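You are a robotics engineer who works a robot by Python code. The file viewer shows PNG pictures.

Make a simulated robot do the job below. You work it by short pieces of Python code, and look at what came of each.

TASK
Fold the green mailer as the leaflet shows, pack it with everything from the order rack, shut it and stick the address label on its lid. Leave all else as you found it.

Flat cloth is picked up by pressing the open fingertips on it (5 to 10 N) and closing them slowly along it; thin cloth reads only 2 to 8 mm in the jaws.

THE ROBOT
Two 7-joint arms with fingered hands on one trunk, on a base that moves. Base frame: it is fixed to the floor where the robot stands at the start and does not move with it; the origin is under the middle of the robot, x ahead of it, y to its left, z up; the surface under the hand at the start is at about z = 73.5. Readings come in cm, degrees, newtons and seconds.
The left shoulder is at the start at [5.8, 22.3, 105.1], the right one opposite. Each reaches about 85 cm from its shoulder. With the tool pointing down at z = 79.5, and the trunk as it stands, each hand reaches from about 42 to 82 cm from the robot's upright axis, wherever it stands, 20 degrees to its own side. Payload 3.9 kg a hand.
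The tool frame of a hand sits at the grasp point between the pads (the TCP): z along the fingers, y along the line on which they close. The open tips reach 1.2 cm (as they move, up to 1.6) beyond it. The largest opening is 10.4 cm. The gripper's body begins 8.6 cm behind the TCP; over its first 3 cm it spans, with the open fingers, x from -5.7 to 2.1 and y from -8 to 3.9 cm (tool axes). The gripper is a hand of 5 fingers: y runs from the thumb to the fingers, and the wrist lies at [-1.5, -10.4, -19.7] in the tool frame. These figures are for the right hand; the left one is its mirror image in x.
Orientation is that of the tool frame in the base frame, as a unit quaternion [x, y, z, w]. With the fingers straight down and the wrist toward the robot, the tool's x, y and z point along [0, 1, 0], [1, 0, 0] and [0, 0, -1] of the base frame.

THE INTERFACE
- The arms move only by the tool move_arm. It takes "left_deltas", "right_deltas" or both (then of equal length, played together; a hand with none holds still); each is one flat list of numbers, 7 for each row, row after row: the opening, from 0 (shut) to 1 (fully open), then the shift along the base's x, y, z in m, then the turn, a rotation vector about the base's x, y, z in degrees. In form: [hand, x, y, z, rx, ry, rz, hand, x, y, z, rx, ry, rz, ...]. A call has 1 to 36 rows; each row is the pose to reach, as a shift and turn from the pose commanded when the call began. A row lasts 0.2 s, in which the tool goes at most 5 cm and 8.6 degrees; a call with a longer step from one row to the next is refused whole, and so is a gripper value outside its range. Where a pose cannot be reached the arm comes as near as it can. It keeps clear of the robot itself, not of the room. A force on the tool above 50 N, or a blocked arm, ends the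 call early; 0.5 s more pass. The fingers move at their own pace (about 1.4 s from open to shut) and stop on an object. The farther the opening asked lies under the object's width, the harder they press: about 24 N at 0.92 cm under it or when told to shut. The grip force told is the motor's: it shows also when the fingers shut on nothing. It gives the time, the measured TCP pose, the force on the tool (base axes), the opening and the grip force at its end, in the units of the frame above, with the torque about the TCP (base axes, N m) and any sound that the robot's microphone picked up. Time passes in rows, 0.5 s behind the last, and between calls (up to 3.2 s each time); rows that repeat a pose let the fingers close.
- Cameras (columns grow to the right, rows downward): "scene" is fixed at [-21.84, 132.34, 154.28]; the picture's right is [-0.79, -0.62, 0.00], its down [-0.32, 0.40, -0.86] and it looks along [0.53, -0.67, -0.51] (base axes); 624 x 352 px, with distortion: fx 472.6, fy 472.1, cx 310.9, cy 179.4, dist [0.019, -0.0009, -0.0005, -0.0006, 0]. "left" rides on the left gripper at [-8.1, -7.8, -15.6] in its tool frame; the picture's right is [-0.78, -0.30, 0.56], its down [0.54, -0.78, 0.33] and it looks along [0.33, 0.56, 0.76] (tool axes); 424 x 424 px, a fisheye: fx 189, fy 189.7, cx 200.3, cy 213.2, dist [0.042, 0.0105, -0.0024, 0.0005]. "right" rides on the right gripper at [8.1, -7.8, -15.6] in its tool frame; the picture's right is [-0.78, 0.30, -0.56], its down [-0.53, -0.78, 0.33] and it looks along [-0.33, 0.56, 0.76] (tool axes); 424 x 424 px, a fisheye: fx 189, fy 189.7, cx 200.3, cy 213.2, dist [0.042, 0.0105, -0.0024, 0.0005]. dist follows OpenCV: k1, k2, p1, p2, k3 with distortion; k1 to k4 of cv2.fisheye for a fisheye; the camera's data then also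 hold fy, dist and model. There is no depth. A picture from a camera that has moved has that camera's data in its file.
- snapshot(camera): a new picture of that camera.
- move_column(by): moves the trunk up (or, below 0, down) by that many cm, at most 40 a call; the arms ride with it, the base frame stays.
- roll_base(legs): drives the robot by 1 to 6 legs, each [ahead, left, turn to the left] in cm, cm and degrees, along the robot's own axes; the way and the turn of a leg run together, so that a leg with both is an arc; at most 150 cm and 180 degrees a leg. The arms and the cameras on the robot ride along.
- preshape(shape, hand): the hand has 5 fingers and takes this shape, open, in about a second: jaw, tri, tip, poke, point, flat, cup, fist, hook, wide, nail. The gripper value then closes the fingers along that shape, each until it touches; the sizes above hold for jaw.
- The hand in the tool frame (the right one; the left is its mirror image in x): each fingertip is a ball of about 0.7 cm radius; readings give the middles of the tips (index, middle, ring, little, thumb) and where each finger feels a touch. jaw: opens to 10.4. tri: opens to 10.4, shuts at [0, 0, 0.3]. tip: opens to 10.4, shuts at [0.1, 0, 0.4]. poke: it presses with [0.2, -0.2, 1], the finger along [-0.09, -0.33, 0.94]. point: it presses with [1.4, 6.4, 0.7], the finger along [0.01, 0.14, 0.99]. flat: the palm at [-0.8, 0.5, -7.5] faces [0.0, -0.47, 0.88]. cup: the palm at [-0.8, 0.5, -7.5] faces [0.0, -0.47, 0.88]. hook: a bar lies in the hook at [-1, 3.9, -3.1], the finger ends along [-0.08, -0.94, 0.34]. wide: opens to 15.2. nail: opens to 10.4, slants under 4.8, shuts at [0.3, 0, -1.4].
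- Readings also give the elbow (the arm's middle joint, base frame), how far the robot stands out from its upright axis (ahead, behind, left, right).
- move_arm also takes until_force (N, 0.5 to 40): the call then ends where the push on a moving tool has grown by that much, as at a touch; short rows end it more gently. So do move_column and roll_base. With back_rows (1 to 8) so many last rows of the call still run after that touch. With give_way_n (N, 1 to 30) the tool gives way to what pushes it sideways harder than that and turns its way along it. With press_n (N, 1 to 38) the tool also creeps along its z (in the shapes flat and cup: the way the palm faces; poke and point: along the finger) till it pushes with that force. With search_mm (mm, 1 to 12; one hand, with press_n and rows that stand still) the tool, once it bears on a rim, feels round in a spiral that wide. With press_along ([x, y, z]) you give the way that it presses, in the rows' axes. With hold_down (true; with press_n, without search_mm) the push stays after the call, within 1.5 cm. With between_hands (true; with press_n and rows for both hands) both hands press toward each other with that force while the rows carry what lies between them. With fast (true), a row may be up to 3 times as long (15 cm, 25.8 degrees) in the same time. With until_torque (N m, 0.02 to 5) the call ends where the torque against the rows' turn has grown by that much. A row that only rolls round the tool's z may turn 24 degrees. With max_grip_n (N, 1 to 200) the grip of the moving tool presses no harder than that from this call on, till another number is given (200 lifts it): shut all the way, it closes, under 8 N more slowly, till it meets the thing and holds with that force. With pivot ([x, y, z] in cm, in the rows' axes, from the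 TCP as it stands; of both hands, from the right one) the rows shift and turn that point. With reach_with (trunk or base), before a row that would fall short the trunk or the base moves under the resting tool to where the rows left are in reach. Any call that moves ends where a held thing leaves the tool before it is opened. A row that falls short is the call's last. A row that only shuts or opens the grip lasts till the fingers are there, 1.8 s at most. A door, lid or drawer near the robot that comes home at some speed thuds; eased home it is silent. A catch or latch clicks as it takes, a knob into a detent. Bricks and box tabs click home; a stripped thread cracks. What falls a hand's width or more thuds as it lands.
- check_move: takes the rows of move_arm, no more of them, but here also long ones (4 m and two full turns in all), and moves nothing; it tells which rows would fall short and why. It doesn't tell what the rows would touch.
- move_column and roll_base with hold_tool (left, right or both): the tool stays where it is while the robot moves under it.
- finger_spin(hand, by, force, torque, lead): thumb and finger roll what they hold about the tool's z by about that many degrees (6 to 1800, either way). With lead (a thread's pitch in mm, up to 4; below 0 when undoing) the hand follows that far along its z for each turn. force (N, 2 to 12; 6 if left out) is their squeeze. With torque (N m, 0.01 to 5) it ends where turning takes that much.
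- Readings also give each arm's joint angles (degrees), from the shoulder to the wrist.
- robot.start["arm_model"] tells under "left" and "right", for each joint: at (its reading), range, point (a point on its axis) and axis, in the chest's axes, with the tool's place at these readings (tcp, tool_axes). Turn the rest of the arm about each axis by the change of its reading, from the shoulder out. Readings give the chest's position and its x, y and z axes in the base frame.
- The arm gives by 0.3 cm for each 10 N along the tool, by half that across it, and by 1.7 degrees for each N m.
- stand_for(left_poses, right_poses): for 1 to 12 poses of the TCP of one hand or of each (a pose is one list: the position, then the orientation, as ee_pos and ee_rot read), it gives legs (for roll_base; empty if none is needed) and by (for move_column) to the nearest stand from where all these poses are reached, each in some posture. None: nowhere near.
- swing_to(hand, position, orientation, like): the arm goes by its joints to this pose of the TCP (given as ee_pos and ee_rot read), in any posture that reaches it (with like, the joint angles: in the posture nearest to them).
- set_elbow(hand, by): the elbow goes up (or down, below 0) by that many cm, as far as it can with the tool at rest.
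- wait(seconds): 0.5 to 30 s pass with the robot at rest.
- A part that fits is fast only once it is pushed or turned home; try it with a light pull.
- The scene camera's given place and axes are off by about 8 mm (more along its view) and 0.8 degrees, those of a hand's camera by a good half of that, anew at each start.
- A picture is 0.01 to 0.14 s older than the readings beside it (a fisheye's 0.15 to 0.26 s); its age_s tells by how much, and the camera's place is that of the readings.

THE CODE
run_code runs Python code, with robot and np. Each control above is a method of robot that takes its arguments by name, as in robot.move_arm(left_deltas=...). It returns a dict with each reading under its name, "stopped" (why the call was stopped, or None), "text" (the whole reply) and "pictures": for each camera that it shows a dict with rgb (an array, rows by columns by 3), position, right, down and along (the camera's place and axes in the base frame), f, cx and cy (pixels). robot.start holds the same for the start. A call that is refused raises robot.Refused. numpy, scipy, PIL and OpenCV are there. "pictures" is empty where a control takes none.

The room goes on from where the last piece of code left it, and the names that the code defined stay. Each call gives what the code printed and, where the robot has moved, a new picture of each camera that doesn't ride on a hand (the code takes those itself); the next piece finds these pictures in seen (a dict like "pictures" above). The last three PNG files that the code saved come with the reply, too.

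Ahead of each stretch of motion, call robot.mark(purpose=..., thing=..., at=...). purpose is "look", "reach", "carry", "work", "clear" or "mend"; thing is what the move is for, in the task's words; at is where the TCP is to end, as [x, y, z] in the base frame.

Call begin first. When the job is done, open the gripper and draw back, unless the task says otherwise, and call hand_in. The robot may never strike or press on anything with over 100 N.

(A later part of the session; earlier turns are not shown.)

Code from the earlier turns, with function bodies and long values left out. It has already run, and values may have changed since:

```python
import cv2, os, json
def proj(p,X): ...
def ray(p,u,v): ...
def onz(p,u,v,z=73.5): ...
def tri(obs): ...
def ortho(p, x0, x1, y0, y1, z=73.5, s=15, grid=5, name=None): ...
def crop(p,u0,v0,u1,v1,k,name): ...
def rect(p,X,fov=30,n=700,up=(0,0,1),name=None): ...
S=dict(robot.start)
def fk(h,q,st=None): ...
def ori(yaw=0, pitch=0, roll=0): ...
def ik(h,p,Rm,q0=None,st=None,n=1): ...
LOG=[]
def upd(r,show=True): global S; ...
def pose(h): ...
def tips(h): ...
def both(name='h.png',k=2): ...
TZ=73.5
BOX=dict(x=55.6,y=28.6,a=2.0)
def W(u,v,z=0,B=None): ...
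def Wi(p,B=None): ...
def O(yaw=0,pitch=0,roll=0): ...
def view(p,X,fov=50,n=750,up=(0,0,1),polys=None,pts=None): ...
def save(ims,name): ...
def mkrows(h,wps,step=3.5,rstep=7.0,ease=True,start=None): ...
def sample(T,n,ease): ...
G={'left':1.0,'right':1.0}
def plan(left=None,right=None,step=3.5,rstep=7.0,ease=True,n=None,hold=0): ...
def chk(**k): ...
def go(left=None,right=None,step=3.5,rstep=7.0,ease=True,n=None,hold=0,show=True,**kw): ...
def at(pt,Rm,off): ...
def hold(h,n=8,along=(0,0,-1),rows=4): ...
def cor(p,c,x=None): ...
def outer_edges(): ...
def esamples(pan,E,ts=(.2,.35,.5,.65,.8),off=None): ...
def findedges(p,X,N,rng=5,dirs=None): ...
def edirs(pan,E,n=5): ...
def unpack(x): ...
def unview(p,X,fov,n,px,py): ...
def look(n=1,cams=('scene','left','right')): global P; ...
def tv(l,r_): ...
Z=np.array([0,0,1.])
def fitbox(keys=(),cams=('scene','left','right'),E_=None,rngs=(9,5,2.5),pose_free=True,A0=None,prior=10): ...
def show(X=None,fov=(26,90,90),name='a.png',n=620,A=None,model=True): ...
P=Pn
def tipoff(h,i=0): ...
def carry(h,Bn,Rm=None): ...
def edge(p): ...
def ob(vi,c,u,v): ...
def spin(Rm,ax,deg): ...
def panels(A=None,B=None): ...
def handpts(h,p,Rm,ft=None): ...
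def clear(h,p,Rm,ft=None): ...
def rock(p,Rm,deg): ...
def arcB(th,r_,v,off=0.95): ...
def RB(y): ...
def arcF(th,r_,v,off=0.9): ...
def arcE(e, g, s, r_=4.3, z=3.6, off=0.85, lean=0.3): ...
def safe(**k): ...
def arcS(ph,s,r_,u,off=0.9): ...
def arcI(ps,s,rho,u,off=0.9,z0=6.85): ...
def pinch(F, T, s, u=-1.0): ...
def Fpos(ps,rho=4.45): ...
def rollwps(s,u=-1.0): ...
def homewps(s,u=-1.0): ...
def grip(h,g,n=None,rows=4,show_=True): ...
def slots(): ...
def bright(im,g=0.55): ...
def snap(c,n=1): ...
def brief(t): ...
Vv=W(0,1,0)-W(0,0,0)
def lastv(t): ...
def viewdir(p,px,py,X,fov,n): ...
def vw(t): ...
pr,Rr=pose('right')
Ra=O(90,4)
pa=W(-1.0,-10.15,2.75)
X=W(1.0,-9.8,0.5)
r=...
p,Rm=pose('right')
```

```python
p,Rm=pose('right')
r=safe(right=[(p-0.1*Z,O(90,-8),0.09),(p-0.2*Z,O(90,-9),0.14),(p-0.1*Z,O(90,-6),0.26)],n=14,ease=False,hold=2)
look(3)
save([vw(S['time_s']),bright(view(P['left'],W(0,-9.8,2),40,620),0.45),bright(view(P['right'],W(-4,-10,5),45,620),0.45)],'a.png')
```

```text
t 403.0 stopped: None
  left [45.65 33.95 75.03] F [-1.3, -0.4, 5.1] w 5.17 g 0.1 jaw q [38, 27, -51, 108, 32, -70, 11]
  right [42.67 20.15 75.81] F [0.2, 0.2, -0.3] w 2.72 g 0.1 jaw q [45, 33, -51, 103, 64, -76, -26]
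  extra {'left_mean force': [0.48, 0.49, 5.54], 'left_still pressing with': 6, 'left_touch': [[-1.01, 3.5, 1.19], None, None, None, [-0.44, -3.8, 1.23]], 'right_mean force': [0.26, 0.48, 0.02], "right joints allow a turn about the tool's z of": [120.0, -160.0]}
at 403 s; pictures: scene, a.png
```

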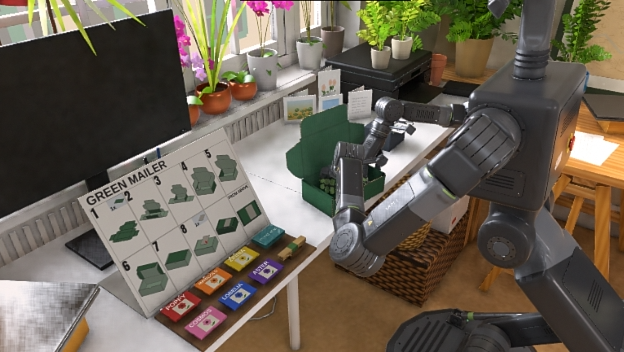

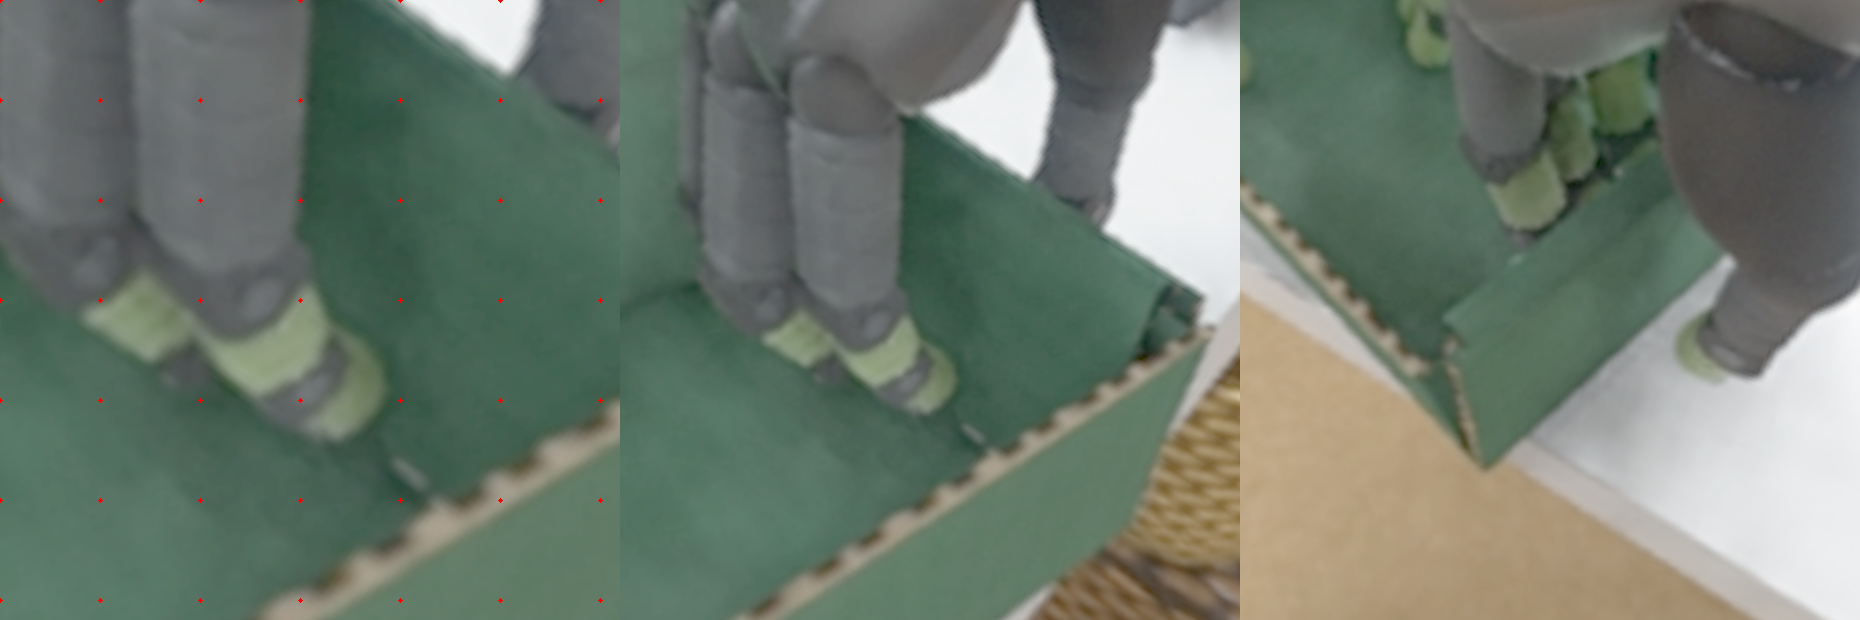

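```python
import linecache
ks=[k for k in linecache.cache if k.startswith('code')]
ks.sort(key=lambda k:int(k[4:])); print(ks[-40:])
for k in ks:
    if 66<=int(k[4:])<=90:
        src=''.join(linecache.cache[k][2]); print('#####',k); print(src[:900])
```

```text
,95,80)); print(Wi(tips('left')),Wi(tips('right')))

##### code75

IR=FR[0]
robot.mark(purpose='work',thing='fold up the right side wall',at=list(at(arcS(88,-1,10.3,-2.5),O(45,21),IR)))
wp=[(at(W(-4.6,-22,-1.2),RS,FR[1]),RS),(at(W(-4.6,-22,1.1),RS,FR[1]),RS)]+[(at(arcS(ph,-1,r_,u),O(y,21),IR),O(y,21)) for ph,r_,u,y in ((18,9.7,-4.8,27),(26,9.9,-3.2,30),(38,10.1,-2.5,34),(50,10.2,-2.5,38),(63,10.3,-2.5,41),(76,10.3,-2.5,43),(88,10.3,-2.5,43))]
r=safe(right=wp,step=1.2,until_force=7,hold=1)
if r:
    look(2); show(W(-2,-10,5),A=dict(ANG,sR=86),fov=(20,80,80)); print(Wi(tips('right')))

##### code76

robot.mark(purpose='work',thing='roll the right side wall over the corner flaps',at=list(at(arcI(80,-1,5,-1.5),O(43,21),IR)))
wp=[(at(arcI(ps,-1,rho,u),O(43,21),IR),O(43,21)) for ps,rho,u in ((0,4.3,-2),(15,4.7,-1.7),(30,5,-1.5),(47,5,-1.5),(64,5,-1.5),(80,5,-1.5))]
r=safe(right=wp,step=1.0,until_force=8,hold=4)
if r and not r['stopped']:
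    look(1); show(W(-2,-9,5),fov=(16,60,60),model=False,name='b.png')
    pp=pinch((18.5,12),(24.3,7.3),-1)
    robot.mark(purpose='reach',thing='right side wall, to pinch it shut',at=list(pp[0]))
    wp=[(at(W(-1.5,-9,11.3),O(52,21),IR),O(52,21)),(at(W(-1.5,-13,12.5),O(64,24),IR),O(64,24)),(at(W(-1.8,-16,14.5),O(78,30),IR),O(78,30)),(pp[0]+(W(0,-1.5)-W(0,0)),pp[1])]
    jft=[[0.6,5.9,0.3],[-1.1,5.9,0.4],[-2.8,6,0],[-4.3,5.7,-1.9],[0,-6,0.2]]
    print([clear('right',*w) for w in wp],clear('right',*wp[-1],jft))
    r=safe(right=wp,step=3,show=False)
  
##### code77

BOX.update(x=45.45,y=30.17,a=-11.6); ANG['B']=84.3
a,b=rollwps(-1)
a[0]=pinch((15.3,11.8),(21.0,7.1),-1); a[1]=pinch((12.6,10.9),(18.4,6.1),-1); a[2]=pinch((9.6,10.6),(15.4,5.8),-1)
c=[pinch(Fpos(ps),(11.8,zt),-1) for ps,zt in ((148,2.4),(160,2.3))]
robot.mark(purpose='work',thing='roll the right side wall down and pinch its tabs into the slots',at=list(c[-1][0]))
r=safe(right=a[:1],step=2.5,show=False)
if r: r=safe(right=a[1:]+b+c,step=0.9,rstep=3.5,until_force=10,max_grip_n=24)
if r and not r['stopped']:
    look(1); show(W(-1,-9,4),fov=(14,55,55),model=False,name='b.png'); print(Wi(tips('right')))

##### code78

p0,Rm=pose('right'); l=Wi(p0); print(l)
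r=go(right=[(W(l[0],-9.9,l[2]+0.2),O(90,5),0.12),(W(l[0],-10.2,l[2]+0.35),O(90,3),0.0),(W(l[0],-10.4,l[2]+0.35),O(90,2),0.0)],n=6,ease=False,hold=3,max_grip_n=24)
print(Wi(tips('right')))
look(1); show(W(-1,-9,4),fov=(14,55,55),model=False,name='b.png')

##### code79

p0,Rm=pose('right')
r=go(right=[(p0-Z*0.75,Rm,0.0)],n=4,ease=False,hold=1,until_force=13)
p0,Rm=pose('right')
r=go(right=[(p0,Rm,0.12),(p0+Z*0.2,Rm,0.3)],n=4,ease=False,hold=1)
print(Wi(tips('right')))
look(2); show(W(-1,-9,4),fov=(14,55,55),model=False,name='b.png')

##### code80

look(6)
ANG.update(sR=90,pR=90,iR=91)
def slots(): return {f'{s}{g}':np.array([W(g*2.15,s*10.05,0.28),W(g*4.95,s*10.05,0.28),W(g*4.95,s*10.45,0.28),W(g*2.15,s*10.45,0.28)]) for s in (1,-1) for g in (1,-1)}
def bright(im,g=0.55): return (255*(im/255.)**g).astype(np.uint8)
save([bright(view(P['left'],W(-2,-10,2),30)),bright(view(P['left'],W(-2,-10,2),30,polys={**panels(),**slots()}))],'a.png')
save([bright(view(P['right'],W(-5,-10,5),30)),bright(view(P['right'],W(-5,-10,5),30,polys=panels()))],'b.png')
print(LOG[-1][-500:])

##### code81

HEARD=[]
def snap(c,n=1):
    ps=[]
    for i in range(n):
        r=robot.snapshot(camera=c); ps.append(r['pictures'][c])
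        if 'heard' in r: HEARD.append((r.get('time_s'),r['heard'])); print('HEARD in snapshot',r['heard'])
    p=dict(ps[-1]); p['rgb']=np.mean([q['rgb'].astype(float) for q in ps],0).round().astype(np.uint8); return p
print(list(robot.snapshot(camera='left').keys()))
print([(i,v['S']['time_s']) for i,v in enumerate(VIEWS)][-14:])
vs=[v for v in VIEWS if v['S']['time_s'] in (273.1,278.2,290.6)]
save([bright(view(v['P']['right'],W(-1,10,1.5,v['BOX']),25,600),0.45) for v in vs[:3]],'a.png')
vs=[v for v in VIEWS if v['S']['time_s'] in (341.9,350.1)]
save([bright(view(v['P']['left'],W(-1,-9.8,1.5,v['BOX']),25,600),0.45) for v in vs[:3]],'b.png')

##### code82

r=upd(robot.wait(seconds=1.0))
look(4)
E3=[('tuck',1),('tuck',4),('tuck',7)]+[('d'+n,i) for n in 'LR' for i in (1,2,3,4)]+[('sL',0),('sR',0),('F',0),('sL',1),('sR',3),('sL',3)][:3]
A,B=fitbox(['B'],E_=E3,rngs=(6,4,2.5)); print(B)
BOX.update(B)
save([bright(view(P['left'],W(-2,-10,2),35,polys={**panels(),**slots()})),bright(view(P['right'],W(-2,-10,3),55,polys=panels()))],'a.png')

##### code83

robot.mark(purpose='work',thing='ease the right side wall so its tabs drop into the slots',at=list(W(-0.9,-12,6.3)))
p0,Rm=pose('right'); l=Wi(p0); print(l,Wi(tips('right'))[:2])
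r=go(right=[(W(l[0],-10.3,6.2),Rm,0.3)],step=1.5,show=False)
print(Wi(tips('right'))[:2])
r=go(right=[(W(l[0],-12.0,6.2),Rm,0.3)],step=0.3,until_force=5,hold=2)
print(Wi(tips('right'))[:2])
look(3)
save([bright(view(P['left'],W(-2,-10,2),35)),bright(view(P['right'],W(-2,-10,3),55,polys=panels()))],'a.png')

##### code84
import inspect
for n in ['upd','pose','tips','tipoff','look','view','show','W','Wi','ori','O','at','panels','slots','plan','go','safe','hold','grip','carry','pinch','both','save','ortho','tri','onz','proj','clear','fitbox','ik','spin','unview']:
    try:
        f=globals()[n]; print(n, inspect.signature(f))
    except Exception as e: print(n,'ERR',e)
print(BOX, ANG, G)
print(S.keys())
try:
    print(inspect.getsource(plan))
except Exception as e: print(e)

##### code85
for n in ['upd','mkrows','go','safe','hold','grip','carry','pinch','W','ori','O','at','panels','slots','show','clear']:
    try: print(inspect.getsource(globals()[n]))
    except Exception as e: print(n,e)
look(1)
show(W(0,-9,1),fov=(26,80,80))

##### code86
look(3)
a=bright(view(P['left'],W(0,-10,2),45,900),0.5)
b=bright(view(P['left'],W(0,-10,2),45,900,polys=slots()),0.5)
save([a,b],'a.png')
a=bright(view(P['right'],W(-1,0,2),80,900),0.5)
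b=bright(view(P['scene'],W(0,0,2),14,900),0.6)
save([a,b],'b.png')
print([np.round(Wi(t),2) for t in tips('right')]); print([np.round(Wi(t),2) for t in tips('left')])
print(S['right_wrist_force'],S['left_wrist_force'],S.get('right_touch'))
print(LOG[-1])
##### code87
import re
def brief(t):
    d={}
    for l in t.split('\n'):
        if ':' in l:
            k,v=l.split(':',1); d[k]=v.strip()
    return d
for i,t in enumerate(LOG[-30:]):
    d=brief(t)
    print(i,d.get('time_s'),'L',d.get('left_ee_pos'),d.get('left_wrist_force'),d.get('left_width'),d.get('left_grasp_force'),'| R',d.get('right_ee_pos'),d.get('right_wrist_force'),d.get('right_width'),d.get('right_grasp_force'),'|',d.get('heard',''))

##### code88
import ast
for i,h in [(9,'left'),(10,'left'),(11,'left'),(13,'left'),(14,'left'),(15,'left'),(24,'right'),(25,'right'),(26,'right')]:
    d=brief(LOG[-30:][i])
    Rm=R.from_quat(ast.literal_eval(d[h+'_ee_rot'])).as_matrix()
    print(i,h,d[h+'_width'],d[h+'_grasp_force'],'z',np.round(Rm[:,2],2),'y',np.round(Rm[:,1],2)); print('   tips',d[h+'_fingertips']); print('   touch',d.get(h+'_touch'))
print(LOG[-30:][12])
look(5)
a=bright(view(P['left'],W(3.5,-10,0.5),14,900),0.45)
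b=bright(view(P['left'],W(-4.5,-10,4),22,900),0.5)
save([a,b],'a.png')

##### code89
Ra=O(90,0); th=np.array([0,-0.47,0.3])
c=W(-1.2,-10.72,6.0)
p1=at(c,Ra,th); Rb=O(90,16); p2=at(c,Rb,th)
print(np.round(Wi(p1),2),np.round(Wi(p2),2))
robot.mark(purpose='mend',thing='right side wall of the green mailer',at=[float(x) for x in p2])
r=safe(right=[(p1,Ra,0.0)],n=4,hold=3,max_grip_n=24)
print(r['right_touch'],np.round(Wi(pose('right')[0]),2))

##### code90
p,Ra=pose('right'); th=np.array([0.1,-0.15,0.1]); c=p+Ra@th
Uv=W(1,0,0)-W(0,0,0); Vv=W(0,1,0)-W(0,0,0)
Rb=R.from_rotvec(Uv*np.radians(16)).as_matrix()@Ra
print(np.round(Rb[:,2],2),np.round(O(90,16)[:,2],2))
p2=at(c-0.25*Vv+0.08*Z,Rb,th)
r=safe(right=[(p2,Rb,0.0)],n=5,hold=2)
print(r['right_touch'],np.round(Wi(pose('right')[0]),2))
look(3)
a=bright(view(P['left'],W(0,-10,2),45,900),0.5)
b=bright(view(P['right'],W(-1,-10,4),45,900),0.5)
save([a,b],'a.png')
at 403 s; pictures: none, as the robot has not moved
```

```python
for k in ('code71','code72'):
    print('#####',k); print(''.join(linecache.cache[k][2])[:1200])
ims=[]
for t in (268.4,273.1,278.2,290.6):
    v=lastv(t); ims.append(bright(view(v['P']['right'],W(-5.5,10,5,v['BOX']),16,470),0.45))
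save(ims,'a.png')
ims=[]
for t in (268.4,273.1,278.2,290.6):
    v=lastv(t); ims.append(bright(view(v['P']['left'],W(-6,10.3,5.5,v['BOX']),16,470),0.45))
save(ims,'b.png')
ims=[]
for t in (341.9,350.1,398.8,403.0):
    v=lastv(t); ims.append(bright(view(v['P']['left'],W(-5.5,-10,5,v['BOX']),16,470),0.45))
save(ims,'c.png')
```

```text
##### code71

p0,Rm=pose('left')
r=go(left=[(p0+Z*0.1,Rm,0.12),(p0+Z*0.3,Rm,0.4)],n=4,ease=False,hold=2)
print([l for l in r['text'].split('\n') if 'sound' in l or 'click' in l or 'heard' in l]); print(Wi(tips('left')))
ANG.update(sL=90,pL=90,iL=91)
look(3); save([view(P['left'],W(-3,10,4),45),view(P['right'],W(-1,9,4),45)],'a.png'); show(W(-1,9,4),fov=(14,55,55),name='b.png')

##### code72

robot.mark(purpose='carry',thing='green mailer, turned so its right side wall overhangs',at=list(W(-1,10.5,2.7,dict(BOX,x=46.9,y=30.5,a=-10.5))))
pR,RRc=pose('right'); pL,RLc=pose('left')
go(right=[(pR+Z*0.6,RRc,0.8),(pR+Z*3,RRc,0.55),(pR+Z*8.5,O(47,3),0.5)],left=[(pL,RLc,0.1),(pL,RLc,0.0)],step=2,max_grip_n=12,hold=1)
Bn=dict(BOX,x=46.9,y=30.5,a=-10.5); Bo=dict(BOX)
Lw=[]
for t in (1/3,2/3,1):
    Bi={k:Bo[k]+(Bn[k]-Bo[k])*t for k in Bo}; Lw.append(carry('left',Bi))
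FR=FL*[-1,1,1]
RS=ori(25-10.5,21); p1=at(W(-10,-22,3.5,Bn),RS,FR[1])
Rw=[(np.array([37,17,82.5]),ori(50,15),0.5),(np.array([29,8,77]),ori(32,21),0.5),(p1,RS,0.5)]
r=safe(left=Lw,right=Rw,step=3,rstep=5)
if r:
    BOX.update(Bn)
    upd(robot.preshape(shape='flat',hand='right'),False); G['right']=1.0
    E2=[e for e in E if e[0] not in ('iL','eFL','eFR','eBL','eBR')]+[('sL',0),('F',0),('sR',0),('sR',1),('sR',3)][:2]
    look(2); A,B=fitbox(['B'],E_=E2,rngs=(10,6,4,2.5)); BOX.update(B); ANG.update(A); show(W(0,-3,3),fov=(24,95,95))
at 403 s; pictures: a.png, b.png, c.png
```

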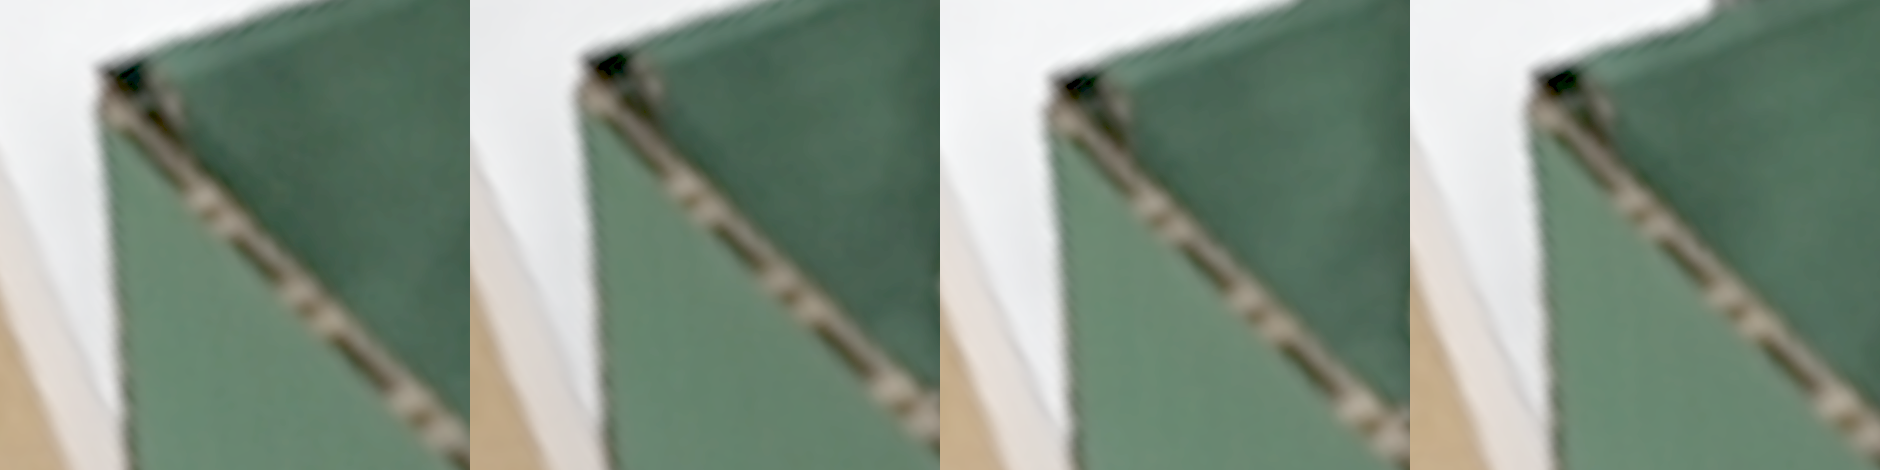

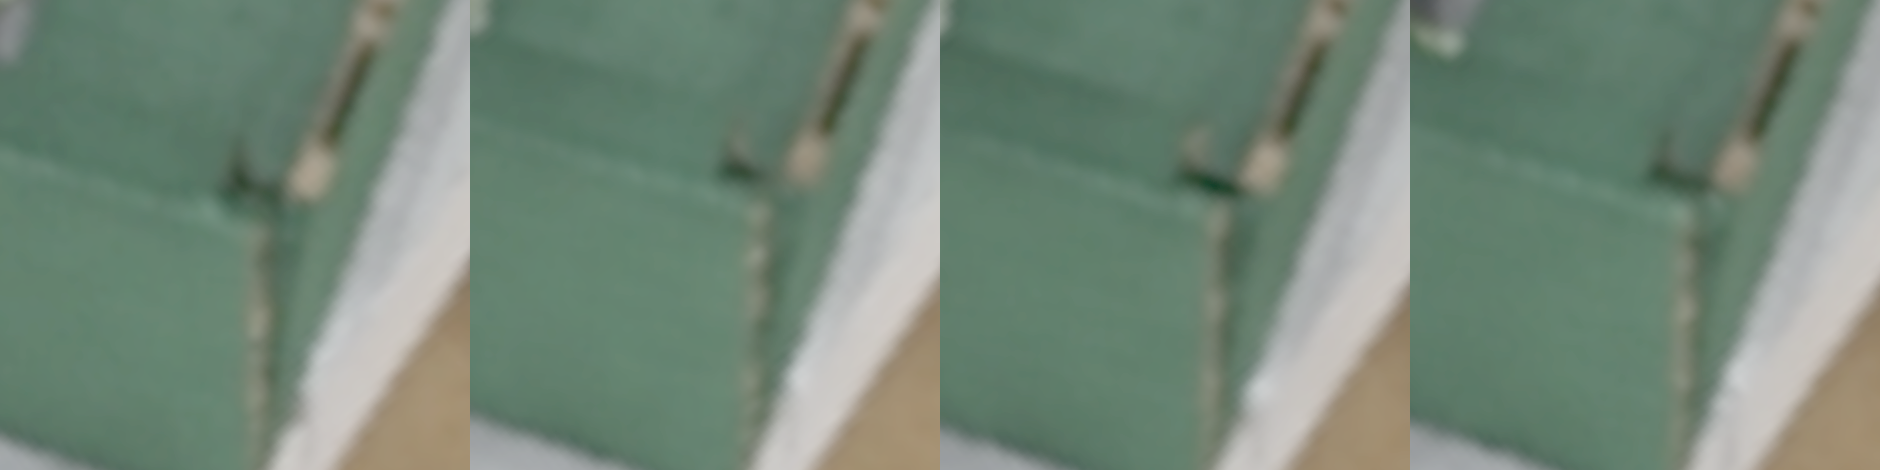

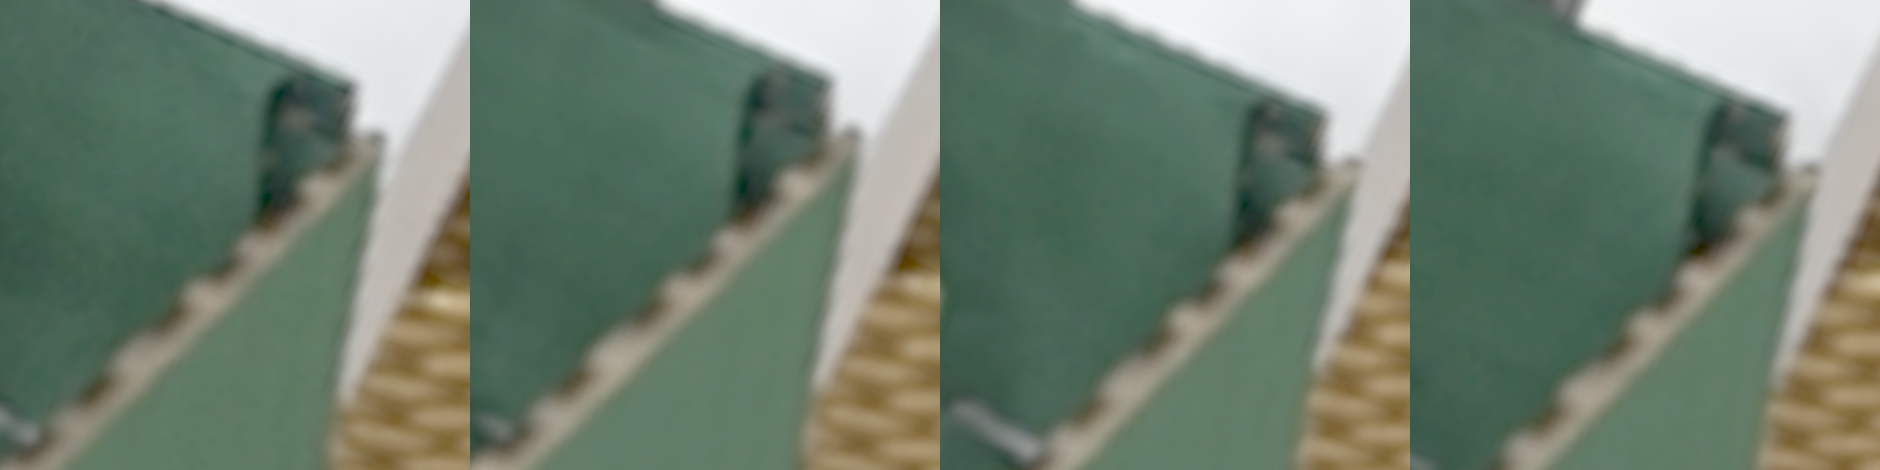

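```python
robot.mark(purpose='mend',thing='right side wall of the green mailer',at=[float(x) for x in W(-0.8,-11.55,1.6)])
r=hold('left',n=15,rows=3)
Ra=O(90,-2)
r=safe(right=[(W(-0.8,-10.5,3.5),Ra,0.26)],n=3,show=False)
print(np.round(Wi(pose('right')[0]),2))
r=safe(right=[(W(-0.8,-10.75,3.3),Ra,0.26),(W(-0.8,-11.25,2.0),Ra,0.26),(W(-0.8,-11.6,1.55),Ra,0.26)],n=18,ease=False,hold=2,until_force=13)
look(3)
p,Rm=pose('right'); print(np.round(Wi(p),2))
print([np.round(Wi(p+Rm@np.array(t)),2) for t in r.get('right_touch',[]) if t])
save([vw(S['time_s']),bright(view(P['left'],W(-5.5,-10,5),16,620),0.45),bright(view(P['right'],W(-4,-10,5),45,620),0.45)],'a.png')
```

```text
t 403.7 stopped: None
  left [45.69 33.81 74.94] F [-0.3, 0.4, 13.2] w 5.21 g 0.1 jaw q [38, 27, -51, 108, 32, -70, 11]
  right [42.64 20.27 75.8 ] F [-0.6, -0.1, 0.1] w 2.72 g 0.1 jaw q [45, 33, -51, 103, 64, -76, -26]
  extra {'left_mean force': [-0.57, 0.53, 11.21], 'left_still pressing with': 15, 'left_touch': [[-0.95, 3.56, 1.26], None, None, None, [-0.4, -3.75, 1.09]], 'right_mean force': [0.45, 0.19, -0.25], "left joints allow a turn about the tool's z of": [190.0, -100.0]}
[ -0.79 -10.52   3.44]
t 409.4 stopped: None
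  left [45.66 33.83 74.96] F [-2.3, -1.1, 16.0] w 5.16 g 0.1 jaw q [39, 27, -51, 108, 32, -70, 11]
  right [42.7  19.16 75.39] F [2.5, 6.1, 2.5] w 2.8 g 0.0 jaw q [41, 36, -48, 103, 69, -70, -31]
  extra {'left_mean force': [-1.64, 0.06, 15.76], 'left_still pressing with': 15, 'left_touch': [[-0.93, 3.58, 1.19], None, None, None, [-0.43, -3.68, 1.27]], 'right_mean force': [1.95, 6.54, 3.92], 'right_touch': [[0.58, 1.58, 0.61], [-1.1, 1.61, 0.4], [-2.77, 1.6, 0.09], None, None], "right joints allow a turn about the tool's z of": [130.0, -160.0]}
[ -0.83 -11.46   1.89]
[array([-1.4 , -9.9 ,  1.24]), array([ 0.28, -9.86,  1.45]), array([ 1.95, -9.87,  1.77])]
at 410 s; pictures: scene, a.png
```

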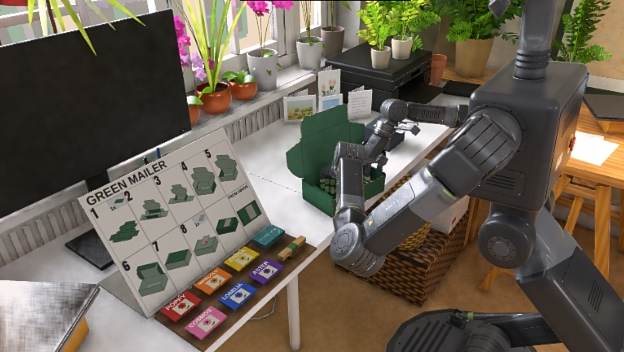

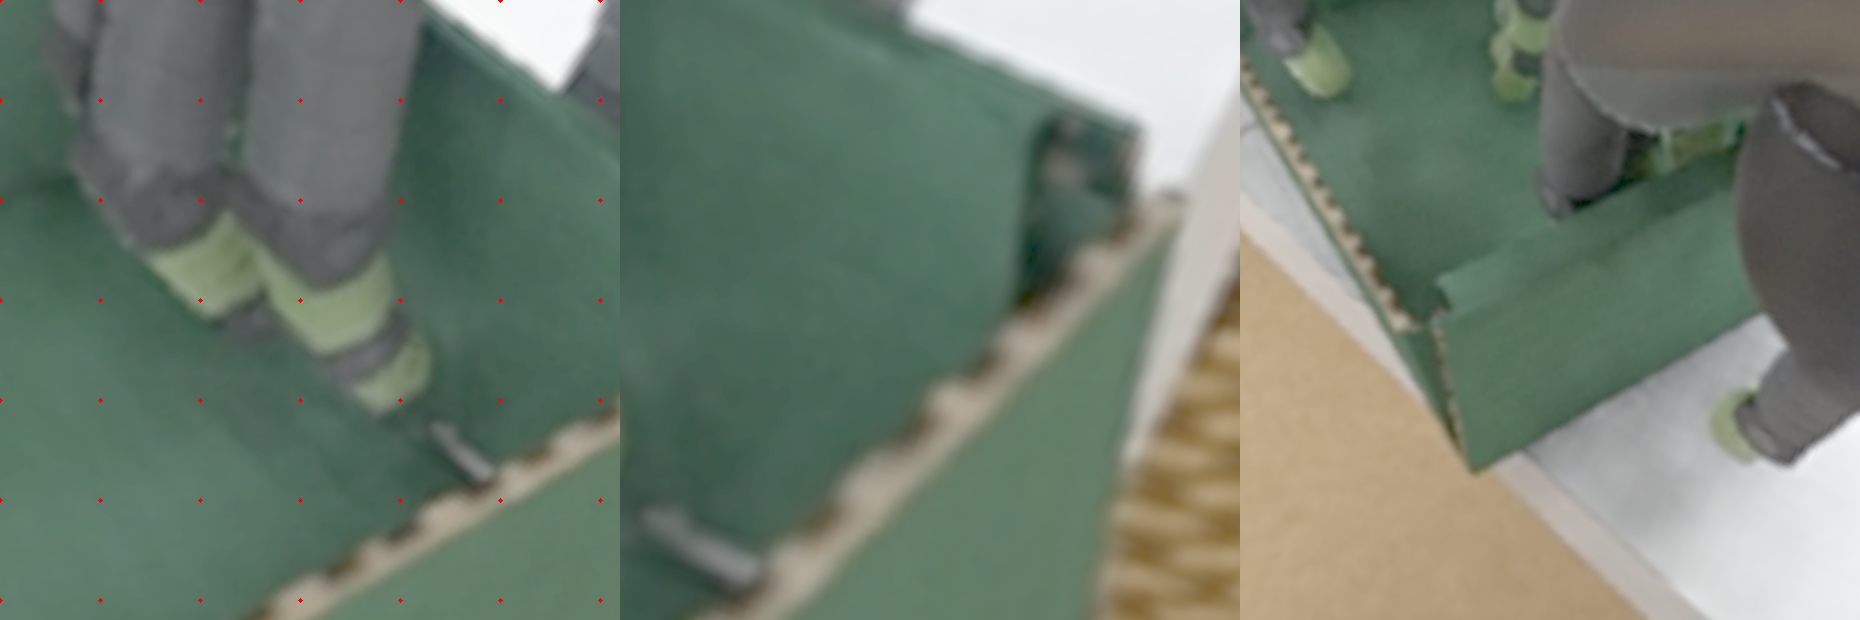

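```python
def nudge(h,d,n=4,g=None,hold_=1,**kw):
    g=G[h] if g is None else g; rows=[]
    for i in range(1,n+1): rows+=[G[h]+(g-G[h])*i/n]+list(np.array(d,float)*i/n/100)+[0,0,0]
    rows+=rows[-7:]*hold_
    r=robot.move_arm(**{h+'_deltas':[float(x) for x in rows]},**kw); G[h]=g; upd(r); LOG.append(r['text']); return r
def touches(h):
    p,Rm=pose(h); return [np.round(Wi(p+Rm@np.array(t)),2) if t else None for t in (r.get(h+'_touch') or [])]
r=nudge('right',0.33*Vv+0.05*Z,n=5,hold_=3); print(touches('right'))
look(3); i0=vw(S['time_s'])
r=upd(robot.wait(seconds=6)); print(touches('right'))
look(3)
save([i0,vw(S['time_s']),bright(view(P['left'],W(-5.5,-10,5),16,620),0.45)],'a.png')
```

```text
t 411.6 stopped: None
  left [45.64 33.76 74.96] F [-1.6, -0.6, 15.2] w 5.13 g 0.1 jaw q [38, 27, -51, 108, 32, -70, 11]
  right [42.78 19.29 75.4 ] F [0.8, 1.9, 0.8] w 2.85 g 0.1 jaw q [42, 36, -48, 103, 68, -71, -31]
  extra {'left_mean force': [-0.82, -1.0, 14.9], 'left_still pressing with': 15, 'left_touch': [[-1.05, 3.5, 1.2], None, None, None, [-0.4, -3.81, 1.17]], 'right_mean force': [0.58, 2.73, 0.73], 'right_touch': [[0.57, 1.49, 0.35], [-1.1, 1.4, 0.42], None, None, None], "right joints allow a turn about the tool's z of": [130.0, -160.0]}
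[array([-1.34, -9.84,  1.5 ]), array([ 0.33, -9.93,  1.43]), None, None, None]
t 417.6 stopped: None
  left [45.65 33.78 74.93] F [0.1, -1.5, 14.4] w 5.21 g 0.1 jaw q [38, 27, -51, 108, 32, -70, 11]
  right [42.78 19.26 75.36] F [0.4, 1.5, 0.5] w 2.72 g 0.0 jaw q [41, 36, -48, 103, 68, -71, -31]
  extra {'left_mean force': [-0.69, -1.18, 15.05], 'left_still pressing with': 15, 'left_touch': [[-1.06, 3.49, 1.14], None, None, None, [-0.42, -3.79, 1.09]], 'right_mean force': [0.36, 1.58, 0.71], 'right_touch': [[0.58, 1.52, 0.37], [-1.07, 1.45, 0.48], None, None, None]}
[array([-1.35, -9.84,  1.44]), array([ 0.3 , -9.91,  1.33]), None, None, None]
at 418 s; pictures: scene, a.png
```

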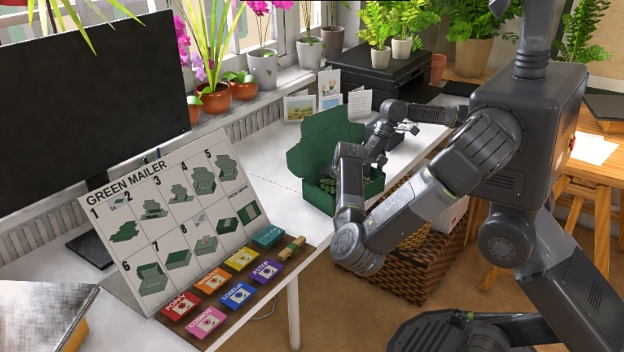

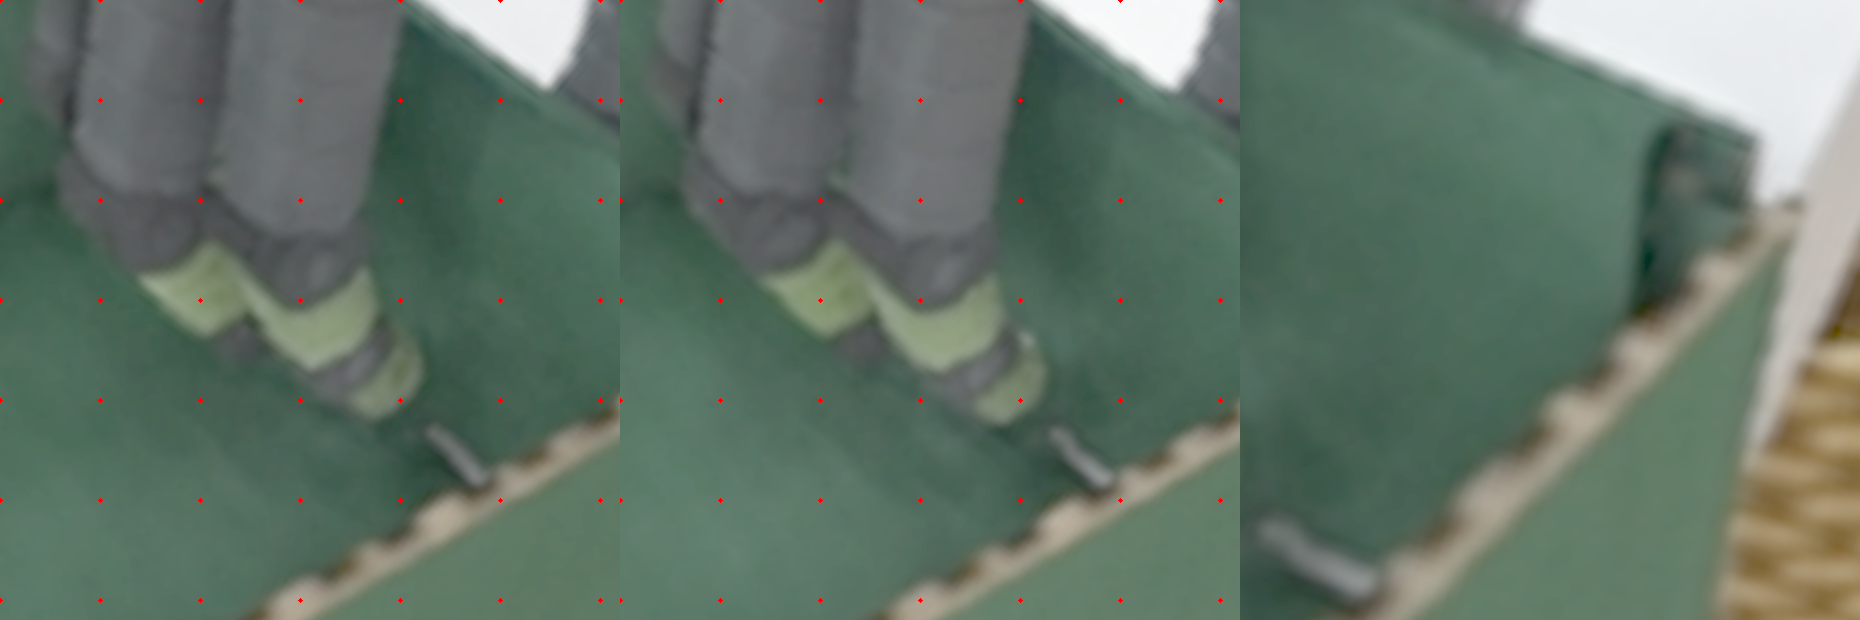

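```python
i0=vw(S['time_s'])
r=nudge('right',0.3*Vv-0.1*Z,n=5,hold_=3); print(touches('right'))
look(3)
save([i0,vw(S['time_s']),bright(view(P['left'],W(-5.5,-10,5),16,620),0.45)],'a.png')
```

```text
t 419.6 stopped: None
  left [45.81 33.64 74.97] F [1.0, -2.0, 15.8] w 5.31 g 0.1 jaw q [39, 27, -51, 108, 32, -70, 11]
  right [42.86 19.54 75.23] F [0.7, -0.3, 1.0] w 2.76 g 0.2 jaw q [42, 35, -48, 103, 68, -71, -31]
  extra {'left_mean force': [0.9, -1.91, 14.72], 'left_still pressing with': 15, 'left_touch': [[-1.02, 3.57, 1.24], None, None, None, [-0.37, -3.93, 1.18]], 'right_mean force': [-0.32, 0.11, 0.01], "right joints allow a turn about the tool's z of": [130.0, -160.0]}
[]
at 420 s; pictures: scene, a.png
```

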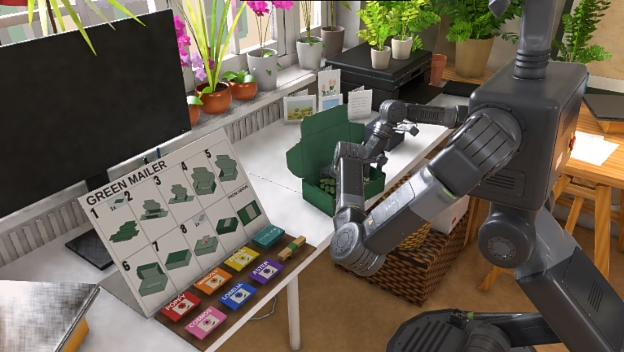

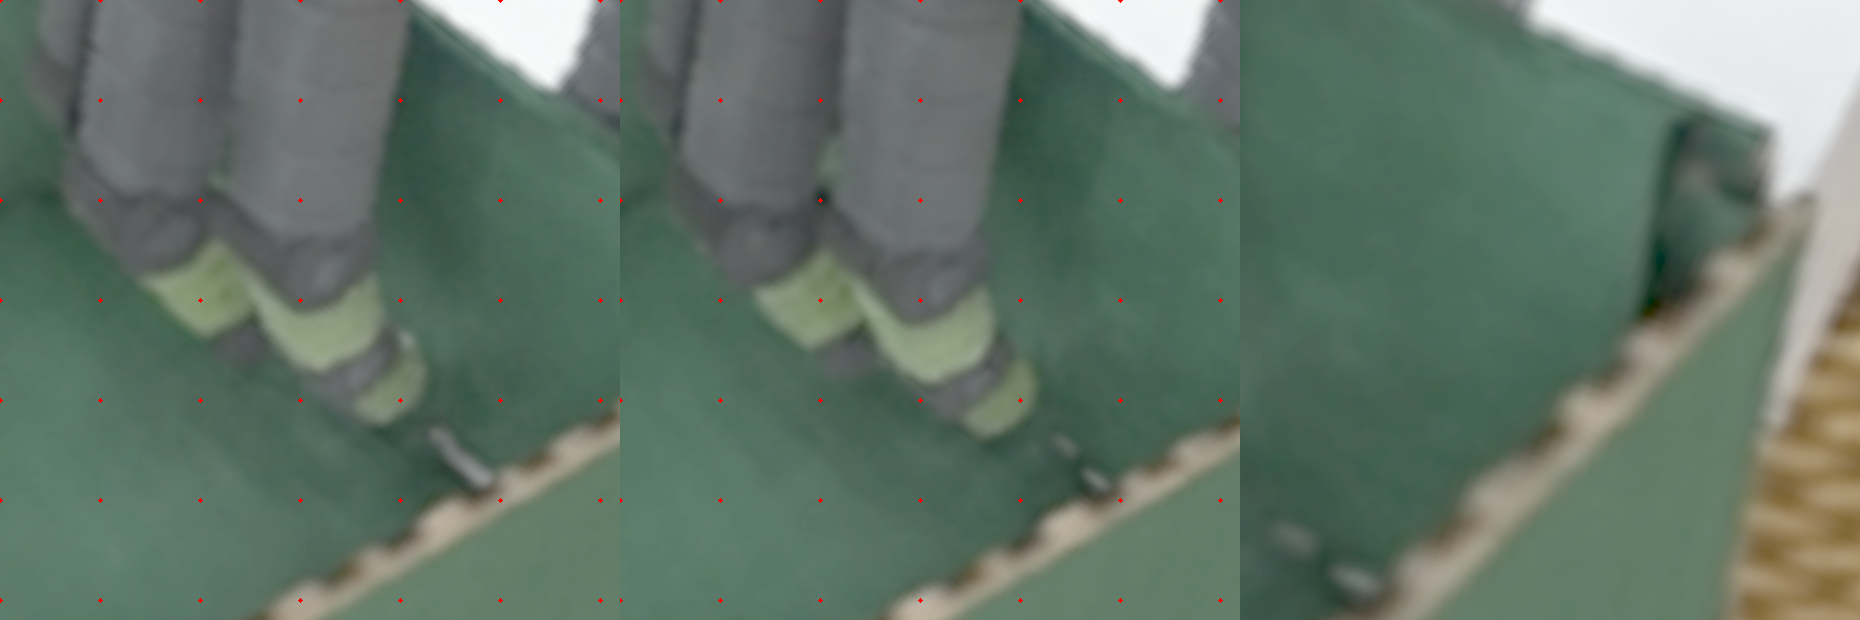

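```python
Ra=O(90,0)
robot.mark(purpose='work',thing='right side wall of the green mailer',at=[float(x) for x in W(-0.3,-12.3,7.7)])
r=safe(right=[(W(-0.7,-10.85,3.0),O(90,-1),0.26),(W(-0.4,-10.9,8.3),Ra,0.26),(W(-0.3,-11.5,8.7),Ra,0.26),(W(-0.3,-12.3,8.5),Ra,0.26)],step=2.2,show=False)
print([np.round(Wi(t),2) for t in tips('right')])
look(2); i0=bright(view(P['left'],W(0,-9.8,3),40,620),0.45)
r=robot.move_arm(right_deltas=[0.26,0,0,0,0,0,0]*9,press_n=28,press_along=[0,0,-1]); upd(r); LOG.append(r['text']); print(touches('right'))
look(3)
save([i0,bright(view(P['left'],W(0,-9.8,3),40,620),0.45),bright(view(P['left'],W(-5.5,-10,5),16,620),0.45)],'a.png'); print([np.round(Wi(t),2) for t in tips('right')])
```

```text
[array([ -0.82, -10.27,   8.08]), array([  0.89, -10.19,   8.22]), array([  2.46, -10.1 ,   8.49]), array([  4.09, -10.02,   9.72]), array([ -0.23, -14.42,   8.2 ])]
t 424.1 stopped: None
  left [45.42 33.73 74.9 ] F [0.9, -0.5, 12.8] w 5.12 g 0.0 jaw q [39, 27, -51, 107, 32, -70, 11]
  right [43.01 18.62 81.51] F [-3.0, -1.9, 29.6] w 2.68 g 0.1 jaw q [44, 38, -43, 108, 74, -74, -29]
  extra {'left_mean force': [1.07, -1.0, 14.71], 'left_still pressing with': 15, 'left_touch': [[-0.96, 3.31, 1.1], None, None, None, [-0.33, -3.76, 1.09]], 'right_mean force': [-1.33, -0.15, 21.7], 'right_touch': [[0.84, 2.01, 1.16], [-0.73, 1.74, 1.1], None, None, None], "right joints allow a turn about the tool's z of": [100.0, -160.0]}
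[array([-1.24, -9.88,  6.91]), array([  0.33, -10.15,   6.98]), None, None, None]
[array([-1.11, -9.99,  7.7 ]), array([  0.76, -10.07,   7.82]), array([ 2.27, -9.77,  8.11]), array([ 3.9 , -9.74,  9.35]), array([ -0.42, -14.07,   7.64])]
at 424 s; pictures: scene, a.png
```

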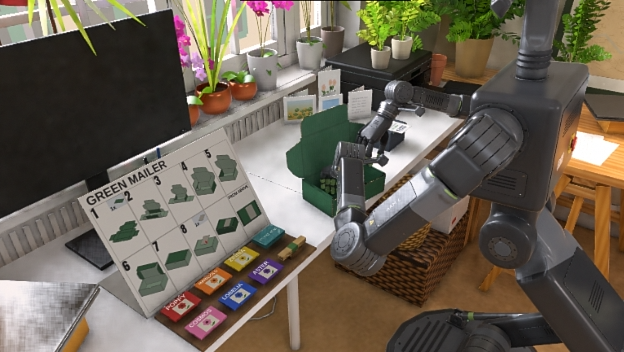

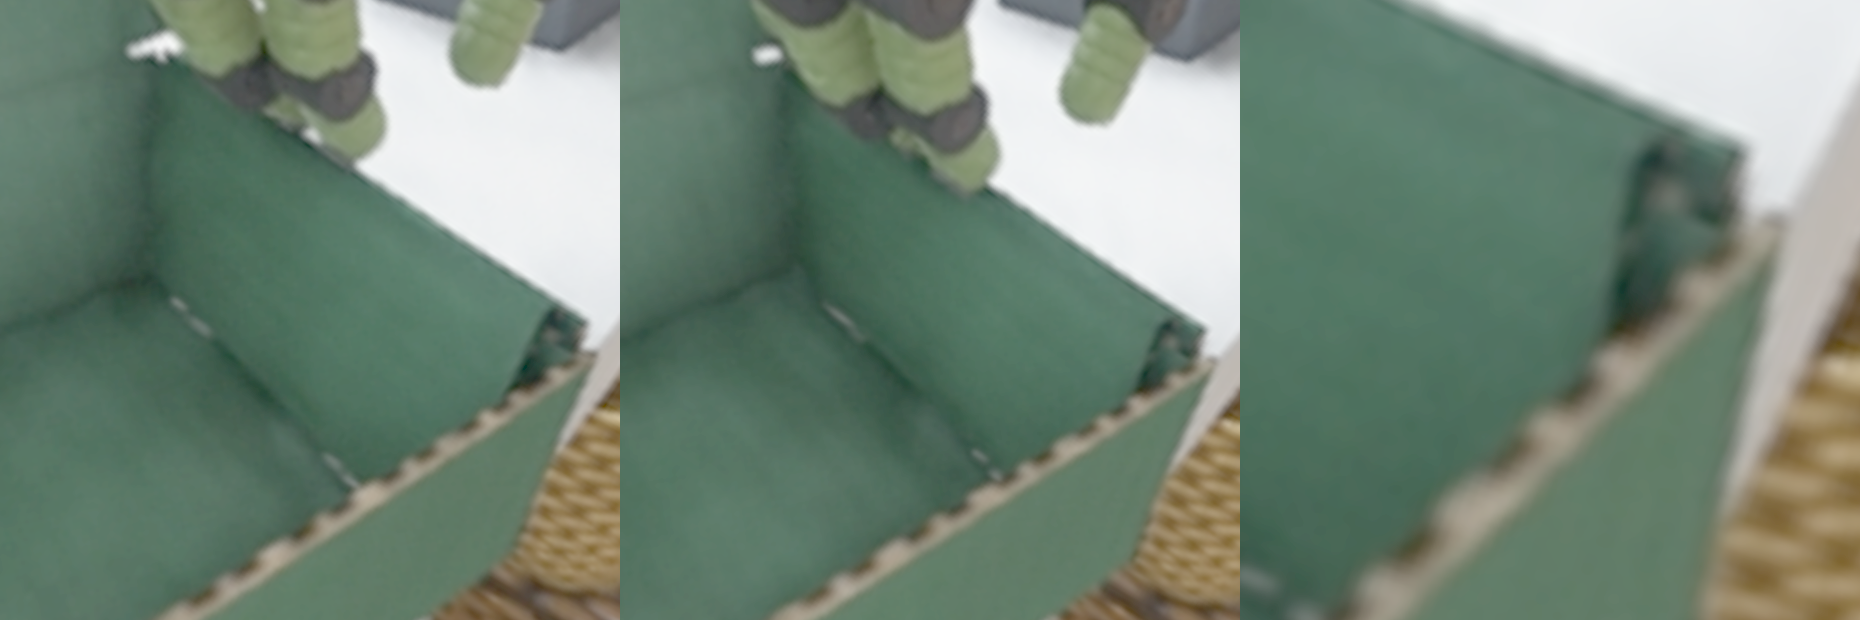

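```python
look(8)
save([vw(320.8),vw(417.6),vw(424.1)],'a.png')
# register on the back wall / floor corner and front wall by showing orthophotos of the floor
def orth(t,z=0.3):
    v=lastv(t); p=v['P']['left']; us=np.linspace(7.5,-4.5,720); vs=np.linspace(-7,-12,300)
    UU,VV=np.meshgrid(us,vs,indexing='ij'); a=np.radians(BOX['a'])
    Xs=np.stack([BOX['x']+UU*np.cos(a)-VV*np.sin(a),BOX['y']+UU*np.sin(a)+VV*np.cos(a),np.full_like(UU,TZ+z)],-1)
    px=np.array(proj(p,Xs.reshape(-1,3)))[:,:2].reshape(720,300,2).astype(np.float32)
    im=bright(cv2.remap(p['rgb'],px[...,0],px[...,1],cv2.INTER_CUBIC),0.45); im=np.ascontiguousarray(im)
    for vv in (-9,-10,-11):
        x=int((vv+7)/-5*299)
        for y in range(0,720,20): cv2.circle(im,(x,y),1,(255,0,0),-1)
    cv2.putText(im,str(t),(5,20),0,0.6,(255,255,0),2); return im
save([orth(t) for t in (320.8,328.9,366.6,389.0,417.6,424.1)],'b.png')
```

```text
at 424 s; pictures: a.png, b.png
```

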